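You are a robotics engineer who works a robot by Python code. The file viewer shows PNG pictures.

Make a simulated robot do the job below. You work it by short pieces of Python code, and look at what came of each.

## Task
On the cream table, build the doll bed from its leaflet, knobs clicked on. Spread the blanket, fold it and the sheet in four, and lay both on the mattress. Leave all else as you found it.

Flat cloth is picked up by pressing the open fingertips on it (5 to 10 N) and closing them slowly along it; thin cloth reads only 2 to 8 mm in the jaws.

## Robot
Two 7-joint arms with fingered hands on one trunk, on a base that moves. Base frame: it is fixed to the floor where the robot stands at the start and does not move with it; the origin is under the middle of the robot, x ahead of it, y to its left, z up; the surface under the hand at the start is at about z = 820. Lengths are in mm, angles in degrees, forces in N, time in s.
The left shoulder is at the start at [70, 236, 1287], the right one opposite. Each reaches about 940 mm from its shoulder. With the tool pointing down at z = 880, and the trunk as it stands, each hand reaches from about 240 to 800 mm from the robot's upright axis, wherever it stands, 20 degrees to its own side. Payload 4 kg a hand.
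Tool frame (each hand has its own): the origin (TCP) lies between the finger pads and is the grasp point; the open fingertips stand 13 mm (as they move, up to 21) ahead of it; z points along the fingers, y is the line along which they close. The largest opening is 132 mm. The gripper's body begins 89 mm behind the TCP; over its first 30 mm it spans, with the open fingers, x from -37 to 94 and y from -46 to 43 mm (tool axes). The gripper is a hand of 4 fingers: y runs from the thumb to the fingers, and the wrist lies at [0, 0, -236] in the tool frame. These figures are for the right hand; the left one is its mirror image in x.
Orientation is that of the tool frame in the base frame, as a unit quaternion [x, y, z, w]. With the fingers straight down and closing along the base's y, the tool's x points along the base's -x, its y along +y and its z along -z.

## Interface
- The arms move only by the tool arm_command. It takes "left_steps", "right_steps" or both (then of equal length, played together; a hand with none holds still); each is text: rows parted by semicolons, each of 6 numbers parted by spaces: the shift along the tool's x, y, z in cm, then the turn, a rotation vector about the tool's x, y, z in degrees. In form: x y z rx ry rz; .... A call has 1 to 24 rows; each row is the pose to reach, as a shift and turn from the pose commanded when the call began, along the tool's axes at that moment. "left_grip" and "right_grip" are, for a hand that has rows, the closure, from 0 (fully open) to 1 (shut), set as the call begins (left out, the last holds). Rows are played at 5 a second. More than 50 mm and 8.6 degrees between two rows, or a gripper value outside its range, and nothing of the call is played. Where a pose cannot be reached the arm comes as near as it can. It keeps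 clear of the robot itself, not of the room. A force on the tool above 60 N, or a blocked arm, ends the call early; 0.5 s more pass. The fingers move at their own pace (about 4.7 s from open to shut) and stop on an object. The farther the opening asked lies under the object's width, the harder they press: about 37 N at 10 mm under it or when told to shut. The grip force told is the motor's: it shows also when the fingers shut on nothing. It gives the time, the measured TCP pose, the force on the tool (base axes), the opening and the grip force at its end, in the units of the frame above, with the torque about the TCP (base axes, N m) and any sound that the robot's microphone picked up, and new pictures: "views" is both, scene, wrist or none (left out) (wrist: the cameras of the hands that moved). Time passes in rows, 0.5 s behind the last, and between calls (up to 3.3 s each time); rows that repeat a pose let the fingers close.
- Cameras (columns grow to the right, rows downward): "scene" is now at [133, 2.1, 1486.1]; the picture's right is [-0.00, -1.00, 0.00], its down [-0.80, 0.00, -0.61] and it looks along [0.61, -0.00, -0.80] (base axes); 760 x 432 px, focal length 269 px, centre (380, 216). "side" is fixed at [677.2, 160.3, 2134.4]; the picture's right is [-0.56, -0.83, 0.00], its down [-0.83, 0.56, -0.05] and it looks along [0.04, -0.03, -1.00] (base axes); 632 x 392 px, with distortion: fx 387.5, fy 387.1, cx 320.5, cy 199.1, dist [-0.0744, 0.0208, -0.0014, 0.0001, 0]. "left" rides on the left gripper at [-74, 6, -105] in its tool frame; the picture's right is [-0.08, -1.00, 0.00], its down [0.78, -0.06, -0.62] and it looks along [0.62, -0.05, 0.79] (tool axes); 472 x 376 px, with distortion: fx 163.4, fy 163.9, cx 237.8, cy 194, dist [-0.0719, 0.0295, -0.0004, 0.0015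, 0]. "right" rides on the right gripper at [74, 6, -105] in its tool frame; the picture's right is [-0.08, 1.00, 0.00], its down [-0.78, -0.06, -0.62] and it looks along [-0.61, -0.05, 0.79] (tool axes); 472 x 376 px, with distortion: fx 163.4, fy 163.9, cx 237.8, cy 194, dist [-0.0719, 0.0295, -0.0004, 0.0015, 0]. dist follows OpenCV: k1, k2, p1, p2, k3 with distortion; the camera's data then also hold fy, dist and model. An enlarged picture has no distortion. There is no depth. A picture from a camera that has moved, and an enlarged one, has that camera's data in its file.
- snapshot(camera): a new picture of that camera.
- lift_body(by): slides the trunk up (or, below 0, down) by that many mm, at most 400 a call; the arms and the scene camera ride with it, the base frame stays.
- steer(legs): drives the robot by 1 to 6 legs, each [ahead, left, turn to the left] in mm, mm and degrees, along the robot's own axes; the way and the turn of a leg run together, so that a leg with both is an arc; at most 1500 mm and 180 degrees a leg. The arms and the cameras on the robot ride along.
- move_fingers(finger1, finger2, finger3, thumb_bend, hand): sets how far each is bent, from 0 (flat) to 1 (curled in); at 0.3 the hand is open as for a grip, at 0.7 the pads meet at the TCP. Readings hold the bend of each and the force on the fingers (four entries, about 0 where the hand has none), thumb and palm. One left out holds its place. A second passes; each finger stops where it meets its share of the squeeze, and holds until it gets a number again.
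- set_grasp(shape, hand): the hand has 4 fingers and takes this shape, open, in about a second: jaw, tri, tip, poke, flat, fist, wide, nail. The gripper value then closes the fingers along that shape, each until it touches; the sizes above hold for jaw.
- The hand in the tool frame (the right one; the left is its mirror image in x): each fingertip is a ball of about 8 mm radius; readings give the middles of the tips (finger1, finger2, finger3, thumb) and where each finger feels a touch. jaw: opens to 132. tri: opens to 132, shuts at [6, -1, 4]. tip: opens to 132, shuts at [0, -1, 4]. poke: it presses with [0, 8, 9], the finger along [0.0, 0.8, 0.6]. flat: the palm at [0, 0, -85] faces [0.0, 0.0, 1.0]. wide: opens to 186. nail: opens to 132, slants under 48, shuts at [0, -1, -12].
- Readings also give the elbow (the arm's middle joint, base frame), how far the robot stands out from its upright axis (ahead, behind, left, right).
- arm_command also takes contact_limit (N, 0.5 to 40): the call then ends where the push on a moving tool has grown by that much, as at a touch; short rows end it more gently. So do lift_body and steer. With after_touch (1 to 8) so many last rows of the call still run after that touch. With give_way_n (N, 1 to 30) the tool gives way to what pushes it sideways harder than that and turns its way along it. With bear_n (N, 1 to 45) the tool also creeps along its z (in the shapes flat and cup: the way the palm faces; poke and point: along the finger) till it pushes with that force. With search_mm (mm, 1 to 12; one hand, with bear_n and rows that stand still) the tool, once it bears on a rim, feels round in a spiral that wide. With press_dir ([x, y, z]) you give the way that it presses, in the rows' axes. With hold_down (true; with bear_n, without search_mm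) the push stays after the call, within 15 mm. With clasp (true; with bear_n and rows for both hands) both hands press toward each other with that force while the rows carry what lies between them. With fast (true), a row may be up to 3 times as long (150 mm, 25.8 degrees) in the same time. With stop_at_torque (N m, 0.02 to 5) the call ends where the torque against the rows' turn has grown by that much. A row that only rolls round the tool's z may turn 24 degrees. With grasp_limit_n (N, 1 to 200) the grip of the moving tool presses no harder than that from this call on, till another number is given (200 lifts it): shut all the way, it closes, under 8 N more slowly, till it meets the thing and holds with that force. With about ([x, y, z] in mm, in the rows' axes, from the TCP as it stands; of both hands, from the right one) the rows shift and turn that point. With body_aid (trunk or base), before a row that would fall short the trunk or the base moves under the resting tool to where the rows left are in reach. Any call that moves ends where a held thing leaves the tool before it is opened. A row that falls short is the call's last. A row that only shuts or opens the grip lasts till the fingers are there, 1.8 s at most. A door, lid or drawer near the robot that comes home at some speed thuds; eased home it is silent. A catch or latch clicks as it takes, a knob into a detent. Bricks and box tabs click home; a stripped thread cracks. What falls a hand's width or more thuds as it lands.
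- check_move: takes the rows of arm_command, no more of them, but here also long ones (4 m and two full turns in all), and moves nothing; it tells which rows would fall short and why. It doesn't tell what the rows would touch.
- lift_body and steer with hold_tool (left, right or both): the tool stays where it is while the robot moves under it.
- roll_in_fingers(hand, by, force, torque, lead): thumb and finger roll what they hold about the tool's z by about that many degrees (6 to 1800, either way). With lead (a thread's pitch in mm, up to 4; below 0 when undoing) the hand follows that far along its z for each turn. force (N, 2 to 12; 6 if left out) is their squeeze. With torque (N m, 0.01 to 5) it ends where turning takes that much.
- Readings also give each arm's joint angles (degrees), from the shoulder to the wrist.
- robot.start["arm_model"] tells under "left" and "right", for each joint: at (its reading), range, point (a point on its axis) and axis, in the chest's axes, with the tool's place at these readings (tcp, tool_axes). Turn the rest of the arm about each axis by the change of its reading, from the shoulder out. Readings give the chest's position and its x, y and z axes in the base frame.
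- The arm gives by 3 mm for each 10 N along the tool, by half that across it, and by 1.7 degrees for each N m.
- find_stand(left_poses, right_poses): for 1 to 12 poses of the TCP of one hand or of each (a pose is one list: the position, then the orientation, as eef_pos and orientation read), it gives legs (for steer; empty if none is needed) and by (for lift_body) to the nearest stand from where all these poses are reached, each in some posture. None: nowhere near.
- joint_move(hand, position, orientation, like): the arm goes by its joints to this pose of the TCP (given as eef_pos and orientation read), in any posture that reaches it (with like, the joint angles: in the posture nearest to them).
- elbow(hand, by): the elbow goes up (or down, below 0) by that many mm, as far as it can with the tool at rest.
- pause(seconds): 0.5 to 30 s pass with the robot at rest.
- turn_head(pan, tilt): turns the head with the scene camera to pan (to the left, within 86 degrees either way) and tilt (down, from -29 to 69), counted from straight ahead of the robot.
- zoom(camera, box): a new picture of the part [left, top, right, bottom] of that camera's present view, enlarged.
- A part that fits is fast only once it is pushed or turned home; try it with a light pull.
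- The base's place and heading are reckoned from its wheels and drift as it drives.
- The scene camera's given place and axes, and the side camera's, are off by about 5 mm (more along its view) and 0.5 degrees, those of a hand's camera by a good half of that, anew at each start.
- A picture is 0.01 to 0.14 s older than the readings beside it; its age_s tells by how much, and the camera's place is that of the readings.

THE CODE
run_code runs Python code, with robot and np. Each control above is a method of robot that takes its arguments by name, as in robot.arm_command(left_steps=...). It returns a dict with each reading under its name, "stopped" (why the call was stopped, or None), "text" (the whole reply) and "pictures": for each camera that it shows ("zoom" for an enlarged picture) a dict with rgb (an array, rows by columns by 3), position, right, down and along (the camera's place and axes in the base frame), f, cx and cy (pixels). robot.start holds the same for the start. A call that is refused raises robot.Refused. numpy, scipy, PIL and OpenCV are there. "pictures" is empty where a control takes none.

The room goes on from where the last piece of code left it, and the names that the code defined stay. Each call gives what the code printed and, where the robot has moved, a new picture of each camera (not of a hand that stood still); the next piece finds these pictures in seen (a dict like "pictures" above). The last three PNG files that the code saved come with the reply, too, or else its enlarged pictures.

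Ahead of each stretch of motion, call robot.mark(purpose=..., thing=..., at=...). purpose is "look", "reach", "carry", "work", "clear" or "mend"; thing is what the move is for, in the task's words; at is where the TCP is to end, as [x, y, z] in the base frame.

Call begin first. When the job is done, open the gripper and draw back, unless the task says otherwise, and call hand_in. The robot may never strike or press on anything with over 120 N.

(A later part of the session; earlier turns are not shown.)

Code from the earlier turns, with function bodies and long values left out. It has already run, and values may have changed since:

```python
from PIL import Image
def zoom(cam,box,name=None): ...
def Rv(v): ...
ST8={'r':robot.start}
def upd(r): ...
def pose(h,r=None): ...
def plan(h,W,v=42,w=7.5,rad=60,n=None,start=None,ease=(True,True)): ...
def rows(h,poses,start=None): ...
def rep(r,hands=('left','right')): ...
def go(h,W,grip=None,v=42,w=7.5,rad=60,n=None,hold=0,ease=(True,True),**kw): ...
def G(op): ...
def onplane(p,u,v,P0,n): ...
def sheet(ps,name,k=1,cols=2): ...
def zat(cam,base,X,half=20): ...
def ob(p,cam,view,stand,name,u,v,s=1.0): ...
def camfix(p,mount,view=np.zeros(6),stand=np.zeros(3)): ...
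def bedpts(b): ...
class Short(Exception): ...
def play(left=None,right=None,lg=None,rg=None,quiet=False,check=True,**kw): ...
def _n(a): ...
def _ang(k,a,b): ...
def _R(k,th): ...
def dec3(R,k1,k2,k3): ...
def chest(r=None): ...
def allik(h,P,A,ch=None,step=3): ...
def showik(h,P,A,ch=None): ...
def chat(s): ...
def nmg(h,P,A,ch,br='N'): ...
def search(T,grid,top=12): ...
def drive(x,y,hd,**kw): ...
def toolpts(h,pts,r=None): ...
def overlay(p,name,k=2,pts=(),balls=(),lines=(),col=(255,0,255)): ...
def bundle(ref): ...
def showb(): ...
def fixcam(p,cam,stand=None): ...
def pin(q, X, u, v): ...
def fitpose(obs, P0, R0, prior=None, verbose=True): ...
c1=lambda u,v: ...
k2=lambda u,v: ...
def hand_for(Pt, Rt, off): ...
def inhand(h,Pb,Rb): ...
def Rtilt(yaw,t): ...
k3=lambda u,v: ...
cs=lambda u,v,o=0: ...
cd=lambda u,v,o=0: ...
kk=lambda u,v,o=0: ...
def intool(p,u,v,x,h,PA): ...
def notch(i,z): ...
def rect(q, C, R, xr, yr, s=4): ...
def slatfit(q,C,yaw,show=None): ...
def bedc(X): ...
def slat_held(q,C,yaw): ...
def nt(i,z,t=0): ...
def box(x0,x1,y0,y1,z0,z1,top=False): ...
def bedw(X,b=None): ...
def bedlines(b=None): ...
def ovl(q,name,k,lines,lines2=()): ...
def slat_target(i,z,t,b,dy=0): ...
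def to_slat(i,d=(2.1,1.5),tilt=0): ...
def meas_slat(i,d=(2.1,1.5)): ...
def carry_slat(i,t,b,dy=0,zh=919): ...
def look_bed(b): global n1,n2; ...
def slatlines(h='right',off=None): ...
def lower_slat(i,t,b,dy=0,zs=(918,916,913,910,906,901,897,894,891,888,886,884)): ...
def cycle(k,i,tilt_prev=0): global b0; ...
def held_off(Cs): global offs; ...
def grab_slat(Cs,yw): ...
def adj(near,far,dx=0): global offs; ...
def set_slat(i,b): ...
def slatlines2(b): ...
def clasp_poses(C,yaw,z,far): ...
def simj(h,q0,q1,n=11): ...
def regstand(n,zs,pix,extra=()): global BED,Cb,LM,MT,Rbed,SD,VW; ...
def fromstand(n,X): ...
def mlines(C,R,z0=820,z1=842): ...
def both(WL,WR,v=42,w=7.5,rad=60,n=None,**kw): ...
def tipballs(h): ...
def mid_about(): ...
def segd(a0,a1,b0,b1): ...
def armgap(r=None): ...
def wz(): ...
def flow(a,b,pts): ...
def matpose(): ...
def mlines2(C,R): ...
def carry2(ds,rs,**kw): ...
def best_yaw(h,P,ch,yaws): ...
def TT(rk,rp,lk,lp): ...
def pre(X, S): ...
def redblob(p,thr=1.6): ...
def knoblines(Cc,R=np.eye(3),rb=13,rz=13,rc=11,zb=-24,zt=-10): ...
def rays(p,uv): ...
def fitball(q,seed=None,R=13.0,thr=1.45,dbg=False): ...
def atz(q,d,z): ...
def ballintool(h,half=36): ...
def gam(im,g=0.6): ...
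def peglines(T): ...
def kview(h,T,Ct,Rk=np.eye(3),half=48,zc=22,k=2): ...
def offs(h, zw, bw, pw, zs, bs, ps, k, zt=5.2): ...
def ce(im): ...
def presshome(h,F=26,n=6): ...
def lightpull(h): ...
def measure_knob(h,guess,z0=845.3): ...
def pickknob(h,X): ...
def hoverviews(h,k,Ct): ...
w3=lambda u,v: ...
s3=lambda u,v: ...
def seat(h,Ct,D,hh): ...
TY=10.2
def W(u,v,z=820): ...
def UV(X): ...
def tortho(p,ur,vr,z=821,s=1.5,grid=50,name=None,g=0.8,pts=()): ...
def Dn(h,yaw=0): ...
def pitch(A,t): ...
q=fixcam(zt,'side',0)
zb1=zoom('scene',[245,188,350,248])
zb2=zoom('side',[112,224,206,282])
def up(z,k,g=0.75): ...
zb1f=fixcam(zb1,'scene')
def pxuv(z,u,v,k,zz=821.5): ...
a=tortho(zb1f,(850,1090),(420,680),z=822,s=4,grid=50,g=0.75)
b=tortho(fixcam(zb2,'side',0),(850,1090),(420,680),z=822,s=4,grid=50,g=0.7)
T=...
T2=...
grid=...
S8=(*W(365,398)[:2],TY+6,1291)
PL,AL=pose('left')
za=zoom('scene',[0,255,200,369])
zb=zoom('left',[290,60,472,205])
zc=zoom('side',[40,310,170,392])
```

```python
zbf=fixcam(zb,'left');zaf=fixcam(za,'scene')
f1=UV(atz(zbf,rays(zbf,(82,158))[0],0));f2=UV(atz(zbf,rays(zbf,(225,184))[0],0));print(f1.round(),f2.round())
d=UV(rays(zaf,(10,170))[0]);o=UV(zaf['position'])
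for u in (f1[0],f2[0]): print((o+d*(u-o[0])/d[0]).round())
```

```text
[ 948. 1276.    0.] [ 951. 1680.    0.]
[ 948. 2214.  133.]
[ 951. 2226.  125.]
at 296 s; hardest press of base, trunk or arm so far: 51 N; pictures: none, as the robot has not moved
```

```python
robot.mark(purpose='reach',thing='blanket',at=W(908,550,900).round().tolist())
r=drive(S8[0],S8[1],S8[2],hold_tool='left')
print(UV(pose('left')[0]).round(),UV(pose('right')[0]).round())
pS=fixcam(r['pictures']['scene'],'scene')
zb1=zat('scene',pS,W(960,570,830),52);zb1f=fixcam(zb1,'scene')
tortho(zb1f,(850,1090),(420,680),z=822,s=4,grid=50,g=0.75,name='a.png',pts=[(877.6,518),(991.3,653.2)]);
```

```text
left P [ 704.4  862.9 1010.9] yaw -165.1 z-axis [-0.002, -0.0, -1.0] F [-0.2, 0.7, 0.4] T [-0.12, -0.02, -0.01] gap 48.8 grip 0.0 q [110, 48, -111, 106, -80, 11, 56] elb [455.0, 999.1, 1366.1]
right P [ 765.2  444.5 1000.9] yaw 25.9 z-axis [0.004, 0.001, -1.0] F [0.4, -0.1, -0.1] T [0.02, 0.09, 0.01] gap 47.1 grip 0.1 q [113, 33, -114, 119, -71, 11, 74] elb [742.0, 169.0, 1397.1]
t 298.4 stopped: None | hardest press of base, trunk or arm so far: 51 N
[287.9, 455.4, 16.1] [291.8, 459.0, 1288.7]
[ 846.  725. 1011.] [ 832.  302. 1001.]
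at 298 s; hardest press of base, trunk or arm so far: 51 N; pictures: scene, right, left, side, a.png
```

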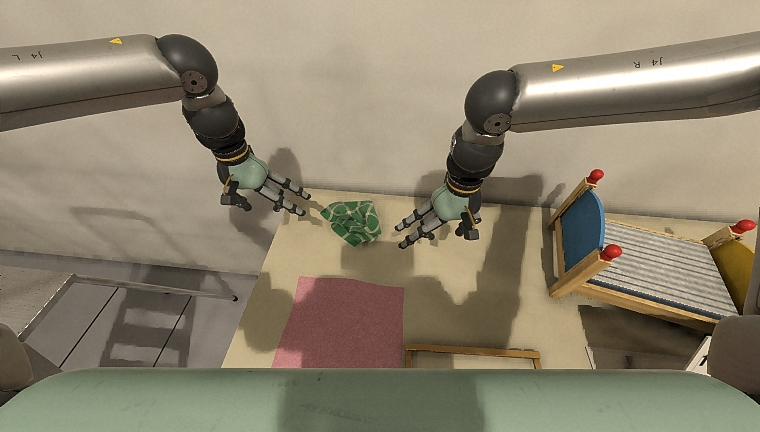

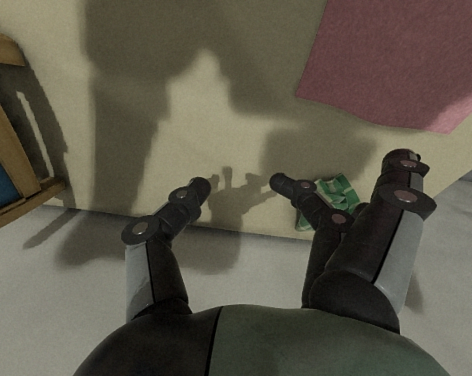

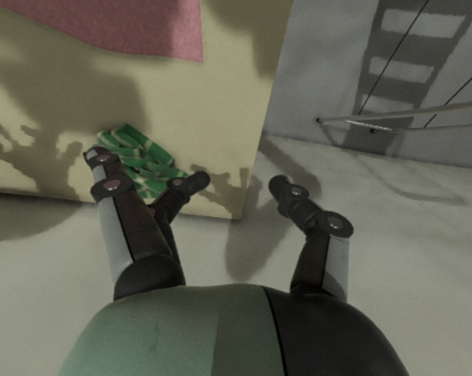

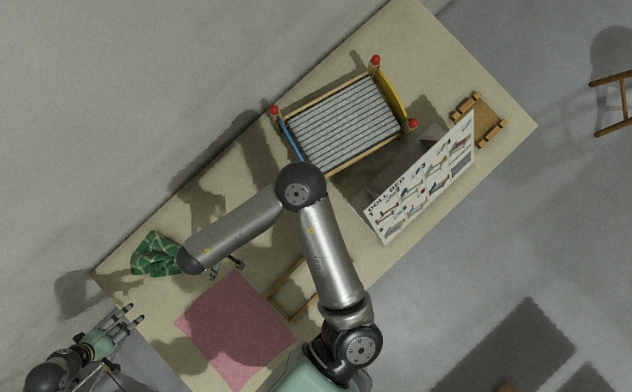

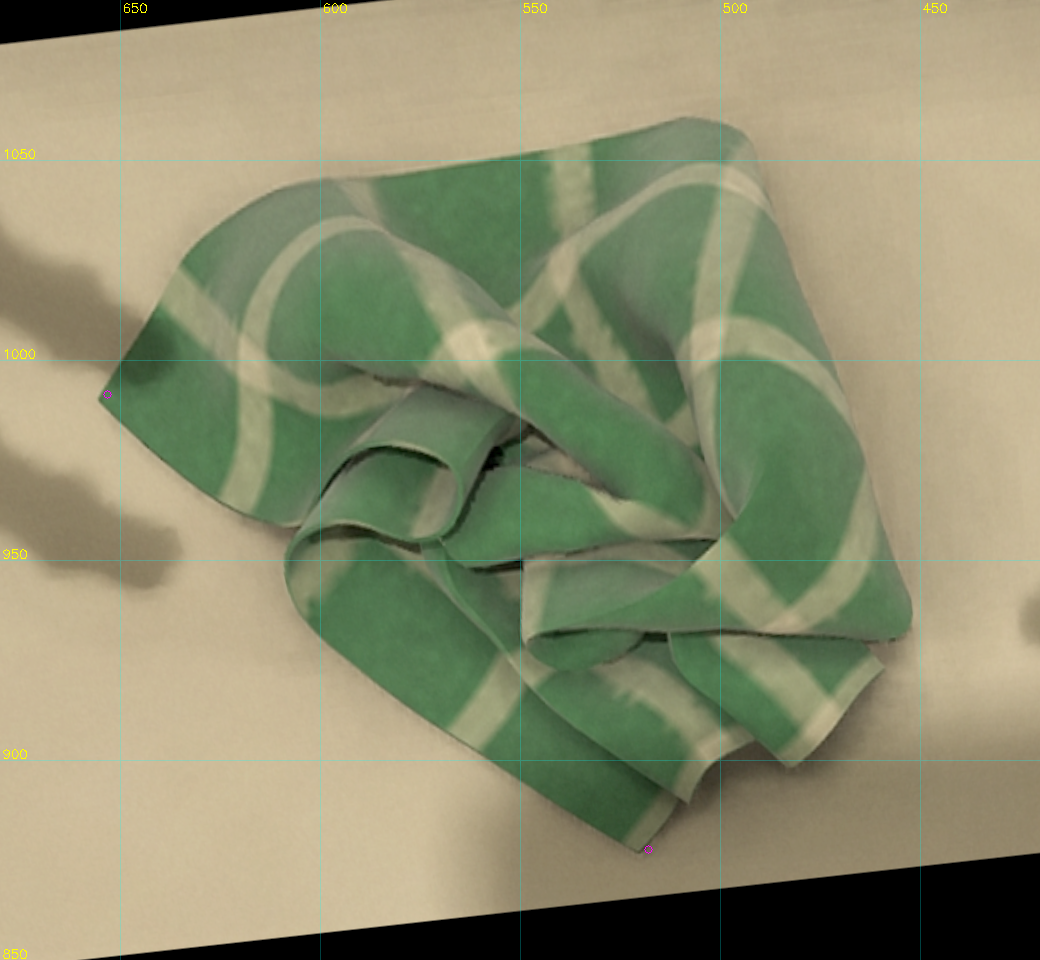

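```python
Bc=np.array([877,520.]);es=np.array([903-877,563-520.]);es/=np.linalg.norm(es);et=np.array([es[1],-es[0]])
yawB=np.degrees(np.arctan2(es[1],es[0]))-90;print(es,et,yawB)
gB=Bc+42*es+7*et
robot.mark(purpose='reach',thing='blanket',at=W(*gB,833).round().tolist())
r=both([(W(925,790,955),Dn('left'))],[(W(870,480,935),Dn('right',-20)),(W(*gB,885),Dn('right',yawB))],v=35,rad=50,rg=G(52),lg=G(52),views='wrist')
print(armgap(),r['right_fingertips'])
pR=fixcam(r['pictures']['right'],'right');zr=fixcam(zat('right',pR,W(*gB,822),70),'right')
tips=toolpts('right',r['right_fingertips'])
tortho(zr,(850,990),(490,630),z=822,s=6,grid=10,g=0.7,name='a.png',pts=[UV(t)[:2] for t in tips]+[Bc]);
```

```text
[0.5 0.9] [ 0.9 -0.5] -31.15930450834437
left P [769.6 942.4 954.5] yaw -169.8 z-axis [-0.004, -0.004, -1.0] F [-0.1, 0.2, 0.7] T [-0.03, -0.01, 0.0] gap 50.8 grip 0.1 q [108, 40, -124, 82, -69, 16, 35] elb [494.0, 976.1, 1356.0]
right P [792.7 703.9 885. ] yaw -20.9 z-axis [0.004, -0.001, -1.0] F [0.4, 0.0, -0.3] T [0.01, 0.08, 0.01] gap 51.5 grip 0.0 q [92, -12, -114, 60, -70, 13, 110] elb [714.0, 437.9, 1287.2]
t 301.5 stopped: None | left joints allow a turn about the tool's z of: [210.0, -140.0] | right joints allow a turn about the tool's z of: [70.0, -310.0] | hardest press of base, trunk or arm so far: 51 N
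230 [[23.1, 102.2, -11.6], [0.3, 34.4, 5.3], [-23.5, 102.0, -10.8], [0.4, -34.7, 2.9]]
at 302 s; hardest press of base, trunk or arm so far: 51 N; pictures: scene, right, left, side, a.png
```

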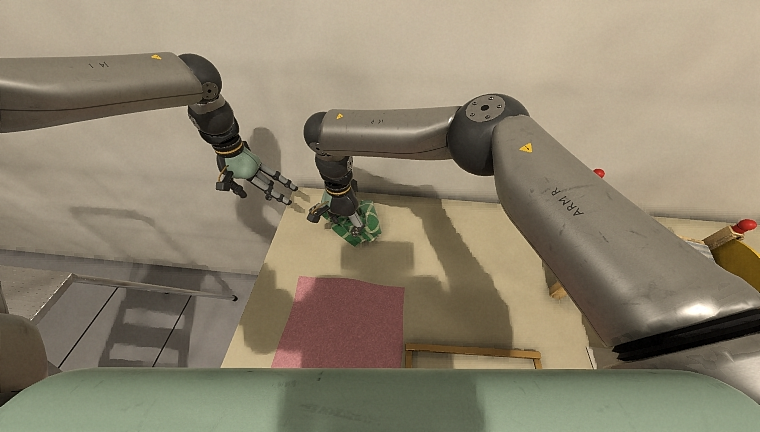

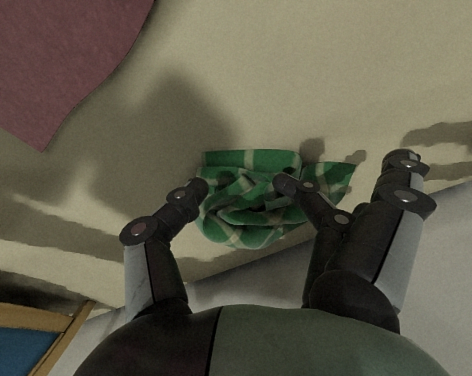

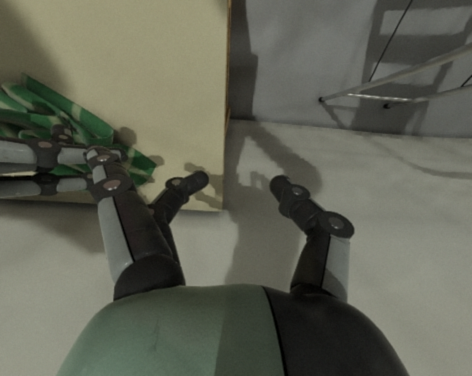

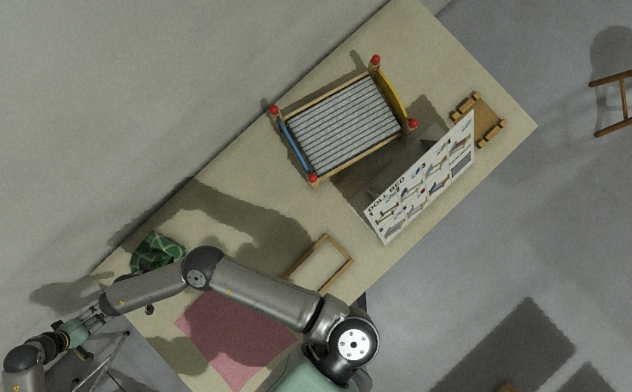

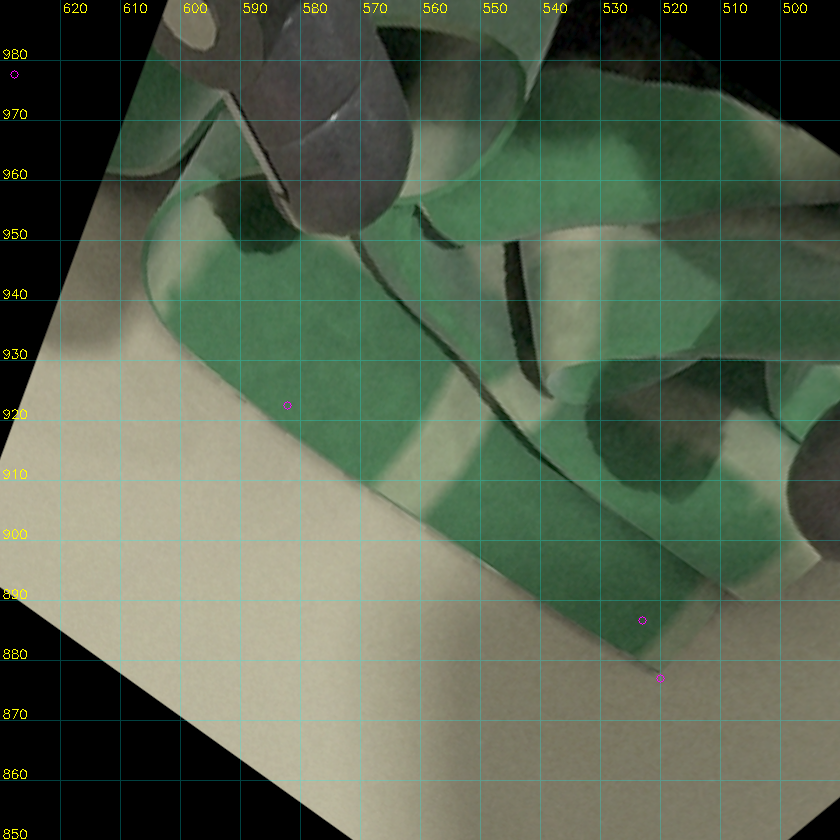

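```python
def roll(A,a): return A@Rv([a,0,0])      # about tool x; a<0 lowers the thumb (tool -y goes to +z)
AB=roll(Dn('right',yawB-2),-1.2);print((AB@[0,-34,3])[2],(AB@[0,34,5.3])[2])
PR,AR=pose('right');g=PR+W(*(2.3*et),0);g[2]=838.5
r=go('right',[(g,AB)],v=16)
robot.mark(purpose='work',thing='blanket',at=[round(g[0]),round(g[1]),834])
r=upd(robot.arm_command(right_steps='; '.join(['0 0 0 0 0 0']*4),bear_n=7,views='wrist'));rep(r,['right'])
print(r['right_finger forces'],r['right_fingertips'],toolpts('right',r['right_fingertips'])[:,2].round(1))
zr=zoom('right',[160,120,330,255]);Image.fromarray(up(zr,2.5,0.65)).save('a.png')
```

```text
-3.711384326458674 -4.586795346382545
right P [794.3 702.9 838.3] yaw -23.2 z-axis [0.008, 0.021, -1.0] F [0.5, -0.2, -0.4] T [0.04, 0.1, 0.01] gap 51.5 grip 0.0 q [87, -12, -115, 57, -66, 10, 111] elb [713.1, 436.9, 1255.0]
t 303.0 stopped: None | right joints allow a turn about the tool's z of: [80.0, -310.0] | hardest press of base, trunk or arm so far: 51 N
right P [795.2 703.9 836.9] yaw -23.2 z-axis [0.006, 0.019, -1.0] F [0.2, 0.1, 7.4] T [-0.15, 0.17, 0.01] gap 52.0 grip 0.0 q [86, -12, -116, 56, -66, 10, 110] elb [711.0, 440.1, 1253.0]
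t 304.3 stopped: None | left_mean force: [0.06, 0.11, 0.57] | right_mean force: [0.24, 0.0, 5.56] | right_touch: [-, -, -, [-3.8, -39.2, 14.4]] | right joints allow a turn about the tool's z of: [80.0, -310.0] | hardest press of base, trunk or arm so far: 51 N
[0.0, 0.0, 0.0, 0.0, 5.6, 0.0] [[23.1, 102.2, -11.6], [0.3, 34.4, 5.3], [-23.5, 102.0, -10.8], [0.4, -34.7, 2.9]] [850.6 832.3 849.7 833.3]
at 304 s; hardest press of base, trunk or arm so far: 51 N; pictures: scene, right, side, a.png
```

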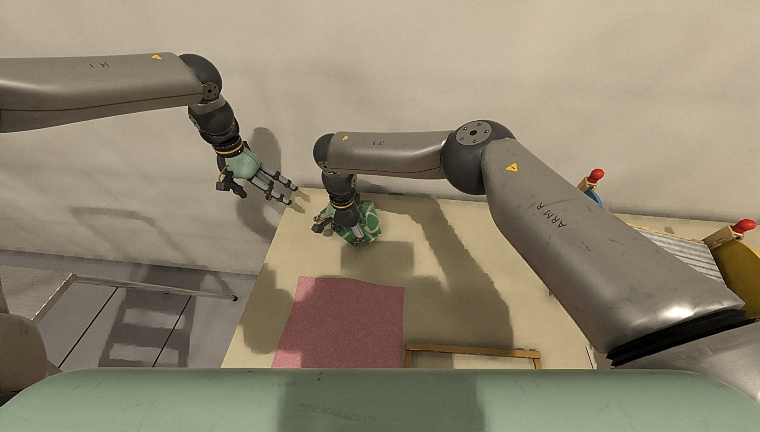

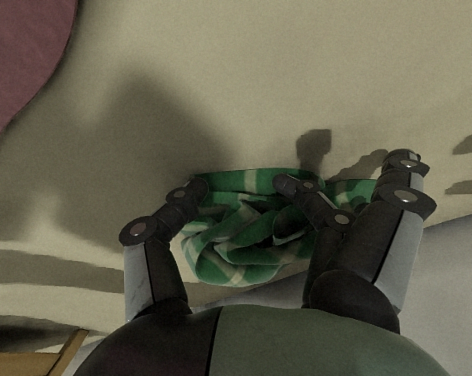

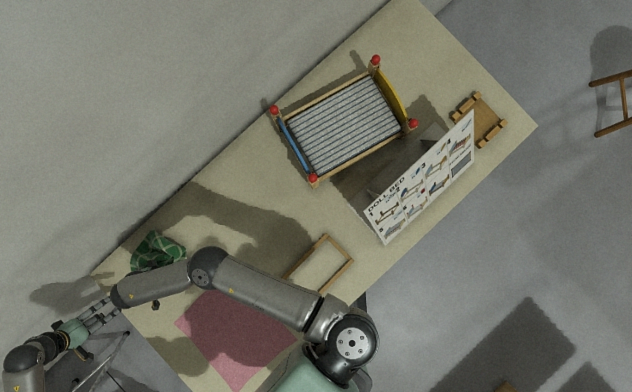

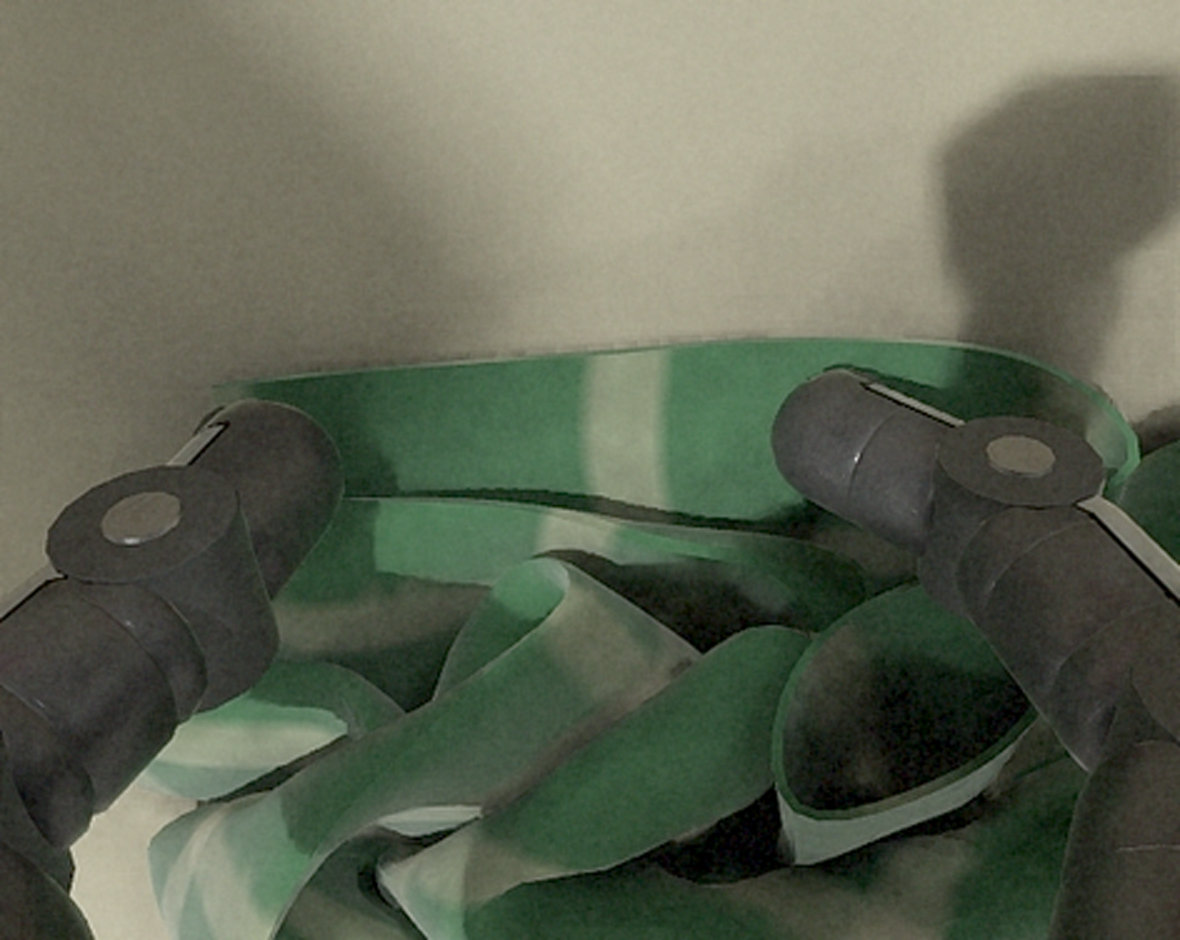

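```python
r=upd(robot.arm_command(right_steps='0 0 0 1.0 0 0; 0 0 0 1.7 0 0; 0 0 0 1.7 0 0',bear_n=8,views='none'));rep(r,['right'])
print(r['right_finger forces'],r['right_fingertips'],toolpts('right',r['right_fingertips'])[:,2].round(1))
```

```text
right P [795.5 704.5 837.2] yaw -23.0 z-axis [-0.002, 0.002, -1.0] F [-0.5, 0.0, 9.0] T [0.28, -0.03, 0.04] gap 51.3 grip 0.0 q [86, -14, -116, 52, -67, 12, 109] elb [704.8, 447.7, 1252.2]
t 305.4 stopped: None | right joints allow a turn about the tool's z of: [80.0, -300.0] | hardest press of base, trunk or arm so far: 51 N
[0.0, 0.1, 0.1, 0.1, 0.0, 0.0] [[23.1, 102.2, -11.6], [0.4, 33.2, 4.8], [-23.5, 102.0, -10.8], [0.1, -35.4, 4.2]] [849.  832.5 848.1 832.9]
at 305 s; hardest press of base, trunk or arm so far: 51 N; pictures: scene, side
```

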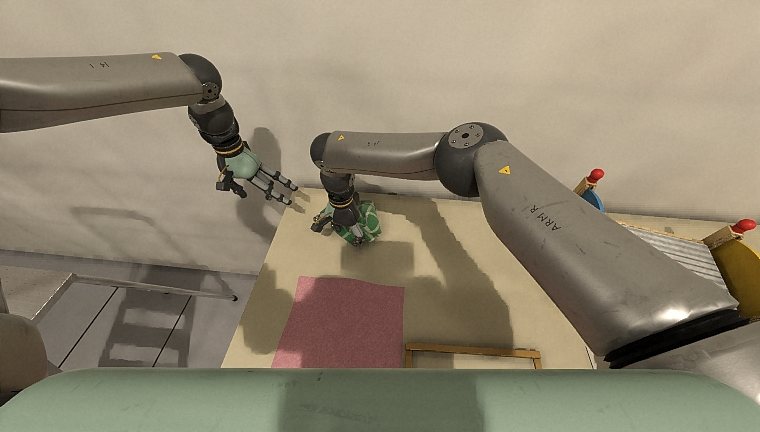

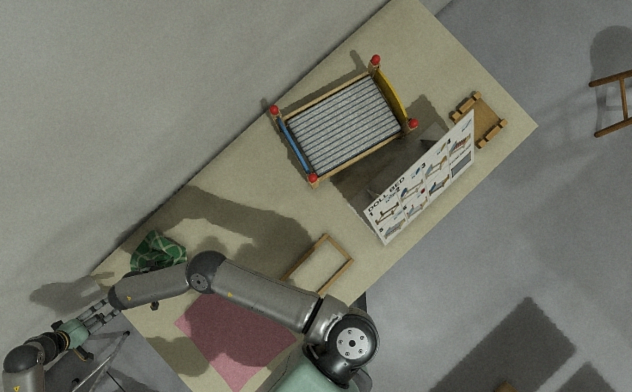

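```python
r=upd(robot.arm_command(right_steps='; '.join(['0 0 0 -0.85 0 0']*12),right_grip=1.0,grasp_limit_n=25,bear_n=8,views='wrist'));rep(r,['right'])
print(r['right_finger forces'],r['right_fingertips'],toolpts('right',r['right_fingertips'])[:,2].round(1))
zr=zoom('right',[160,120,330,255]);Image.fromarray(up(zr,2.5,0.65)).save('a.png')
```

```text
right P [795.  703.2 837.2] yaw -23.0 z-axis [0.001, 0.004, -1.0] F [0.5, -1.5, 10.3] T [-0.02, 0.1, 0.0] gap 2.8 grip 0.0 q [86, -14, -116, 54, -67, 11, 110] elb [706.9, 445.9, 1251.8]
t 308.3 stopped: None | left_mean force: [0.03, 0.15, 0.44] | right_mean force: [0.45, -0.23, 8.34] | right_touch: [-, -, -, [-2.8, -10.8, 15.0]] | right joints allow a turn about the tool's z of: [80.0, -300.0] | hardest press of base, trunk or arm so far: 51 N
[0.0, 0.0, 0.0, 0.0, 4.8, 0.0] [[23.1, 102.2, -11.6], [0.0, 11.9, 4.6], [-23.0, 101.1, -10.6], [-0.1, -7.7, 4.4]] [849.2 832.6 848.2 832.8]
at 308 s; hardest press of base, trunk or arm so far: 51 N; pictures: scene, right, side, a.png
```

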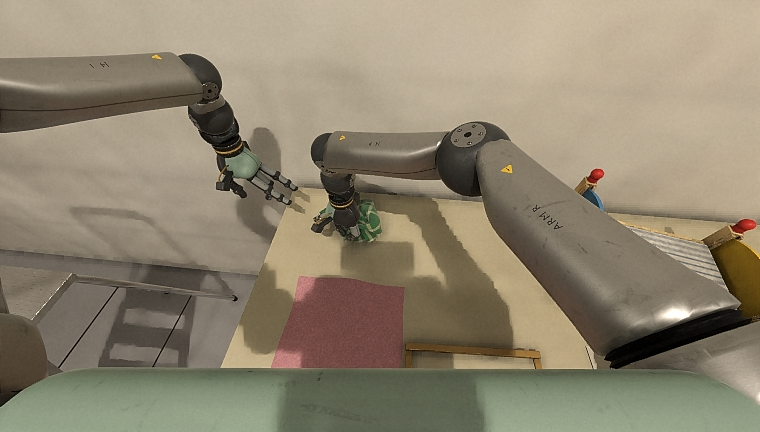

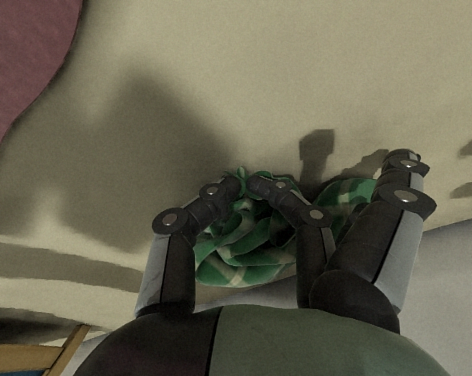

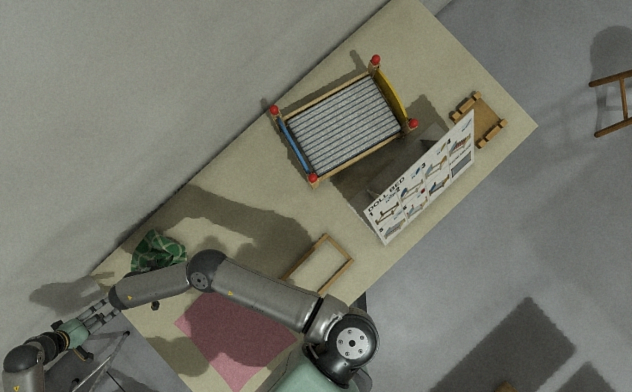

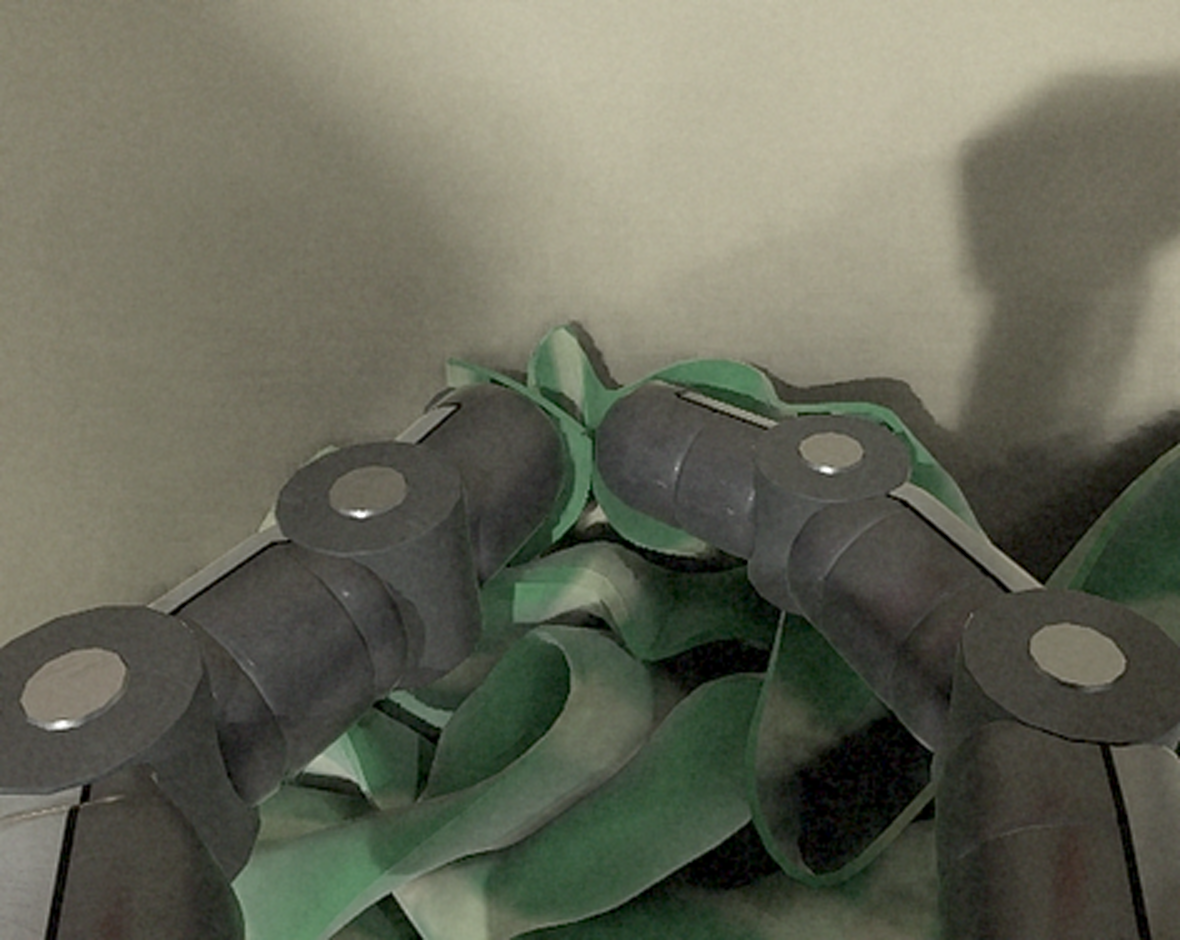

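```python
r=upd(robot.pause(seconds=0.7));rep(r,['right'])
print(r['right_finger forces'],r['right_fingertips'])
zr=zoom('right',[200,150,290,222]);Image.fromarray(up(zr,2.0,0.65)).save('a.png')
```

```text
right P [794.9 703.  837. ] yaw -23.0 z-axis [0.001, 0.004, -1.0] F [-0.2, -1.4, 7.8] T [-0.04, 0.08, 0.0] gap 0.0 grip 24.9 q [86, -14, -116, 54, -67, 11, 109] elb [707.0, 445.0, 1251.9]
t 309.0 stopped: None | left_mean force: [-0.29, 0.17, 0.36] | right_mean force: [-0.07, -1.79, 9.17] | right_touch: [-, -, -, [-4.1, -7.6, 14.6]] | hardest press of base, trunk or arm so far: 51 N
[0.0, 0.0, 0.1, 0.0, 4.3, 0.1] [[23.3, 91.5, -2.5], [0.4, 12.2, 4.7], [-23.4, 94.8, -5.8], [0.3, -6.4, 4.5]]
at 309 s; hardest press of base, trunk or arm so far: 51 N; pictures: scene, side, a.png
```

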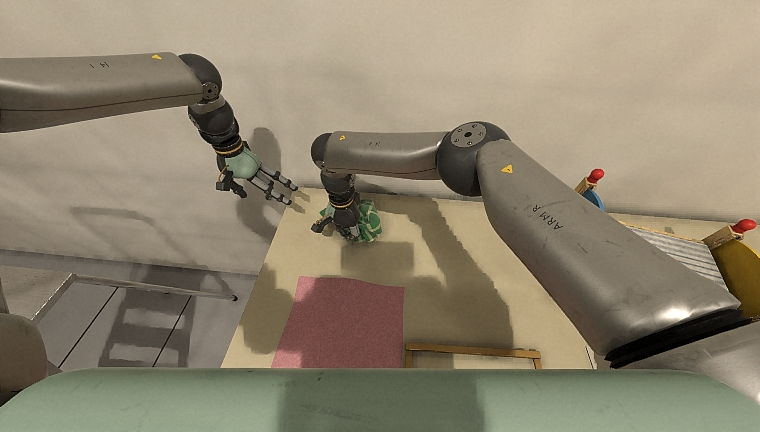

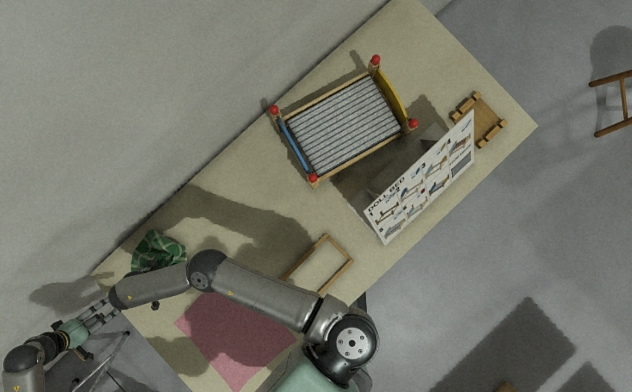

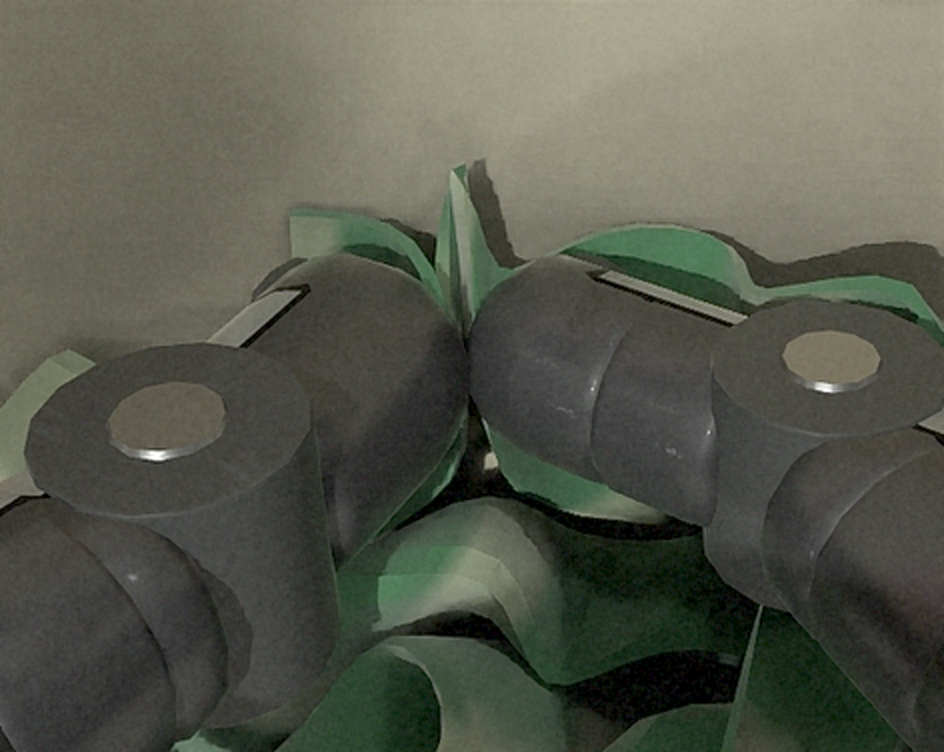

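```python
def seg(a,b,r,n=5): return [(np.array(a,float)+(np.array(b,float)-np.array(a,float))*t,r) for t in np.linspace(0,1,n)]
def handmodel(h,shape='tip',op=0):
    s=1 if h=='right' else -1;yk=50+op*0.18
    M=seg([0,0,-236],[0,0,-110],50,6)+seg([45*s,3,-120],[80*s,6,-105],20,3)
    M+=seg([0,-35,-90],[0,-yk-3,-48],14,3)+seg([0,-yk-3,-48],[0,-op/2-9,4],11)
    for x in (-23,0,23):
        if shape=='tip' and x: M+=seg([x,35,-90],[x,72,-45],13,3)+seg([x,72,-45],[x,100,-8],11,3)+seg([x,72,-45],[x,78,4],11,3)
        else: M+=seg([x,35,-90],[x,yk,-48],13,3)+seg([x,yk,-48],[x,op/2+9,5],11)
    return np.array([m[0] for m in M]),np.array([m[1] for m in M])
def handgap(pl,pr,sl='tip',sr='tip',ol=0,or_=0):
    a,ra=handmodel('left',sl,ol);b,rb=handmodel('right',sr,or_)
    a=a@pl[1].T+pl[0];b=b@pr[1].T+pr[0]
    return round(float((np.linalg.norm(a[:,None]-b[None],axis=2)-ra[:,None]-rb[None]).min()))
PR,AR=pose('right');tR=W(852,415,872)
robot.mark(purpose='work',thing='blanket',at=tR.round().tolist())
r=go('right',[(PR+W(-8,-6,28),AR),(tR,Dn('right',20))],v=18,w=5,rad=25,views='both')
pS=fixcam(r['pictures']['scene'],'scene')
zb1f=fixcam(zat('scene',pS,W(930,520,830),80),'scene')
tortho(zb1f,(790,1090),(330,700),z=822,s=3.5,grid=50,g=0.75,name='a.png');
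```

```text
right P [764.6 559.3 869.1] yaw 30.1 z-axis [-0.002, 0.001, -1.0] F [0.6, 0.2, -0.6] T [-0.02, 0.11, 0.0] gap 0.0 grip 25.0 q [98, 11, -121, 97, -60, 4, 72] elb [763.0, 309.2, 1323.0]
t 312.2 stopped: None | right joints allow a turn about the tool's z of: [110.0, -250.0] | hardest press of base, trunk or arm so far: 51 N
at 312 s; hardest press of base, trunk or arm so far: 51 N; pictures: scene, right, side, a.png
```

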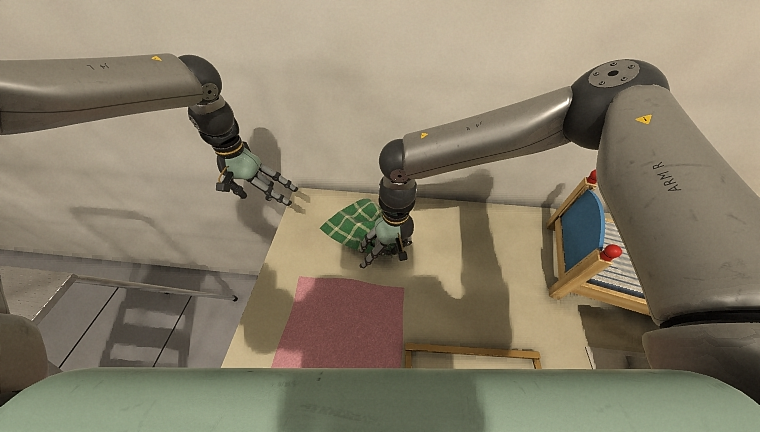

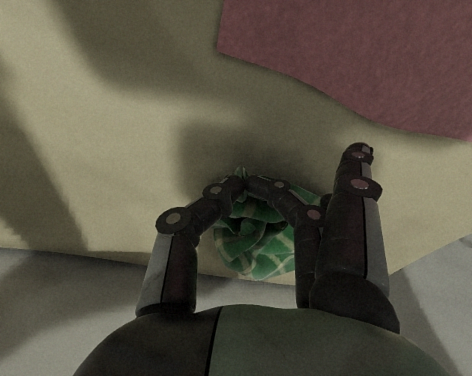

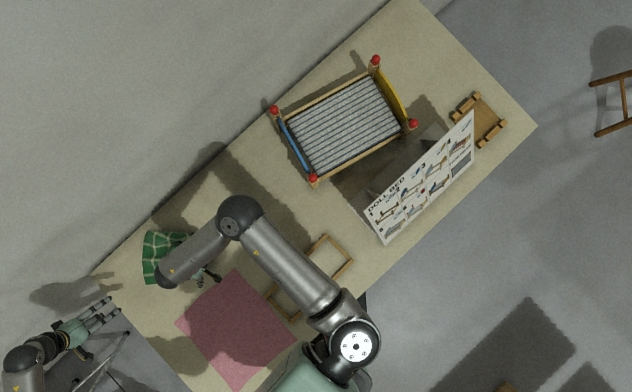

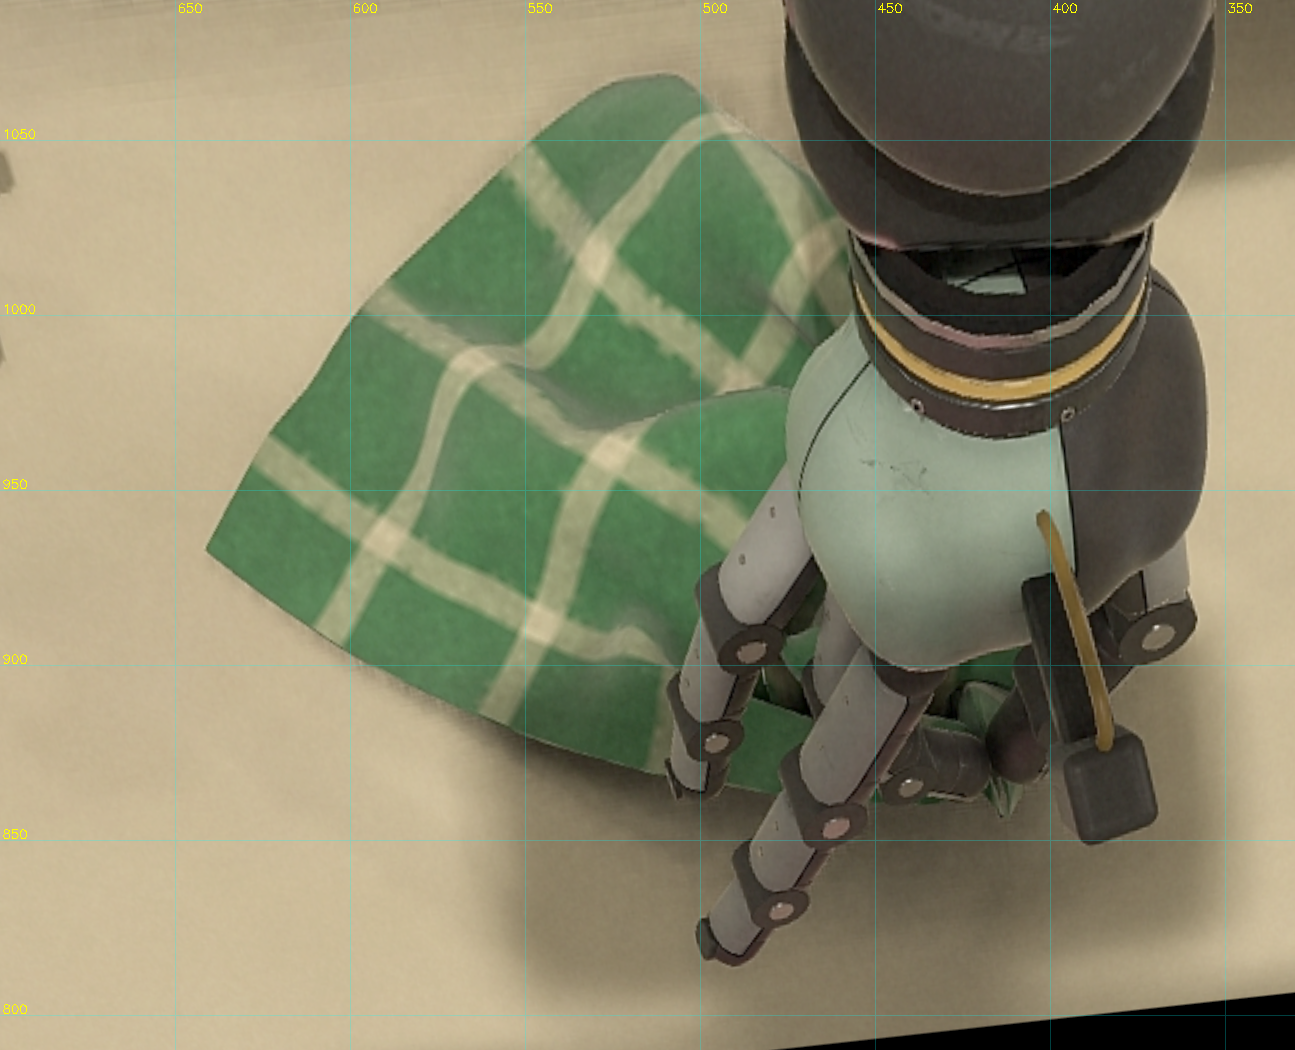

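```python
Ac=np.array([933,641.]);esA=np.array([-0.58,-0.81]);esA/=np.linalg.norm(esA);etA=np.array([-esA[1],esA[0]])
yawA=np.degrees(np.arctan2(esA[1],esA[0]))+90;print(etA,yawA)
gA=Ac+39*esA+10*etA
PR,AR=pose('right');AR2=Dn('right',58)
WL=[(W(*(gA+[5,50]),905),Dn('left',yawA*0.8)),(W(*gA,880),Dn('left',yawA))]
pl=plan('left',WL,v=28,w=6,rad=40);pr=plan('right',[(PR,AR2)],v=28,w=7);pr=pr+[pr[-1]]*(len(pl)-len(pr))
print(len(pl),len(pr),[handgap(a,b,ol=42) for a,b in zip(pl,pr)],handgap((W(*gA,836),Dn('left',yawA)),pr[-1],ol=42))
```

```text
[ 0.8 -0.6] -35.60453398043312
9 9 [171, 152, 134, 118, 103, 91, 73, 59, 52] 55
at 312 s; hardest press of base, trunk or arm so far: 51 N; pictures: none, as the robot has not moved
```

```python
robot.mark(purpose='reach',thing='blanket',at=W(*gA,837).round().tolist())
r=play(left=pl,right=pr,lg=G(42),views='wrist');print(armgap())
pL=fixcam(r['pictures']['left'],'left');zl=fixcam(zat('left',pL,W(*gA,822),70),'left')
tips=toolpts('left',r['left_fingertips']);print(r['left_fingertips'])
tortho(zl,(850,990),(540,680),z=822,s=6,grid=10,g=0.7,name='a.png',pts=[UV(t)[:2] for t in tips]+[Ac]);
```

```text
left P [797.3 755.8 879.6] yaw 154.7 z-axis [-0.002, 0.002, -1.0] F [-0.2, 0.2, 0.3] T [-0.04, -0.02, 0.0] gap 40.7 grip 0.0 q [99, 21, -122, 86, -61, 10, 23] elb [580.1, 892.2, 1323.1]
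right P [764.6 559.1 869.1] yaw 67.8 z-axis [-0.003, 0.001, -1.0] F [0.6, 0.1, -0.5] T [0.01, 0.11, 0.0] gap 0.0 grip 24.8 q [103, 8, -127, 98, -53, 8, 37] elb [757.1, 322.2, 1345.9]
t 315.1 stopped: None | left joints allow a turn about the tool's z of: [200.0, -160.0] | right joints allow a turn about the tool's z of: [150.0, -220.0] | hardest press of base, trunk or arm so far: 51 N
193
[[-23.0, 103.1, -11.5], [0.0, 29.2, 5.7], [22.5, 101.5, -10.5], [-0.2, -30.0, 4.0]]
at 315 s; hardest press of base, trunk or arm so far: 51 N; pictures: scene, right, left, side, a.png
```

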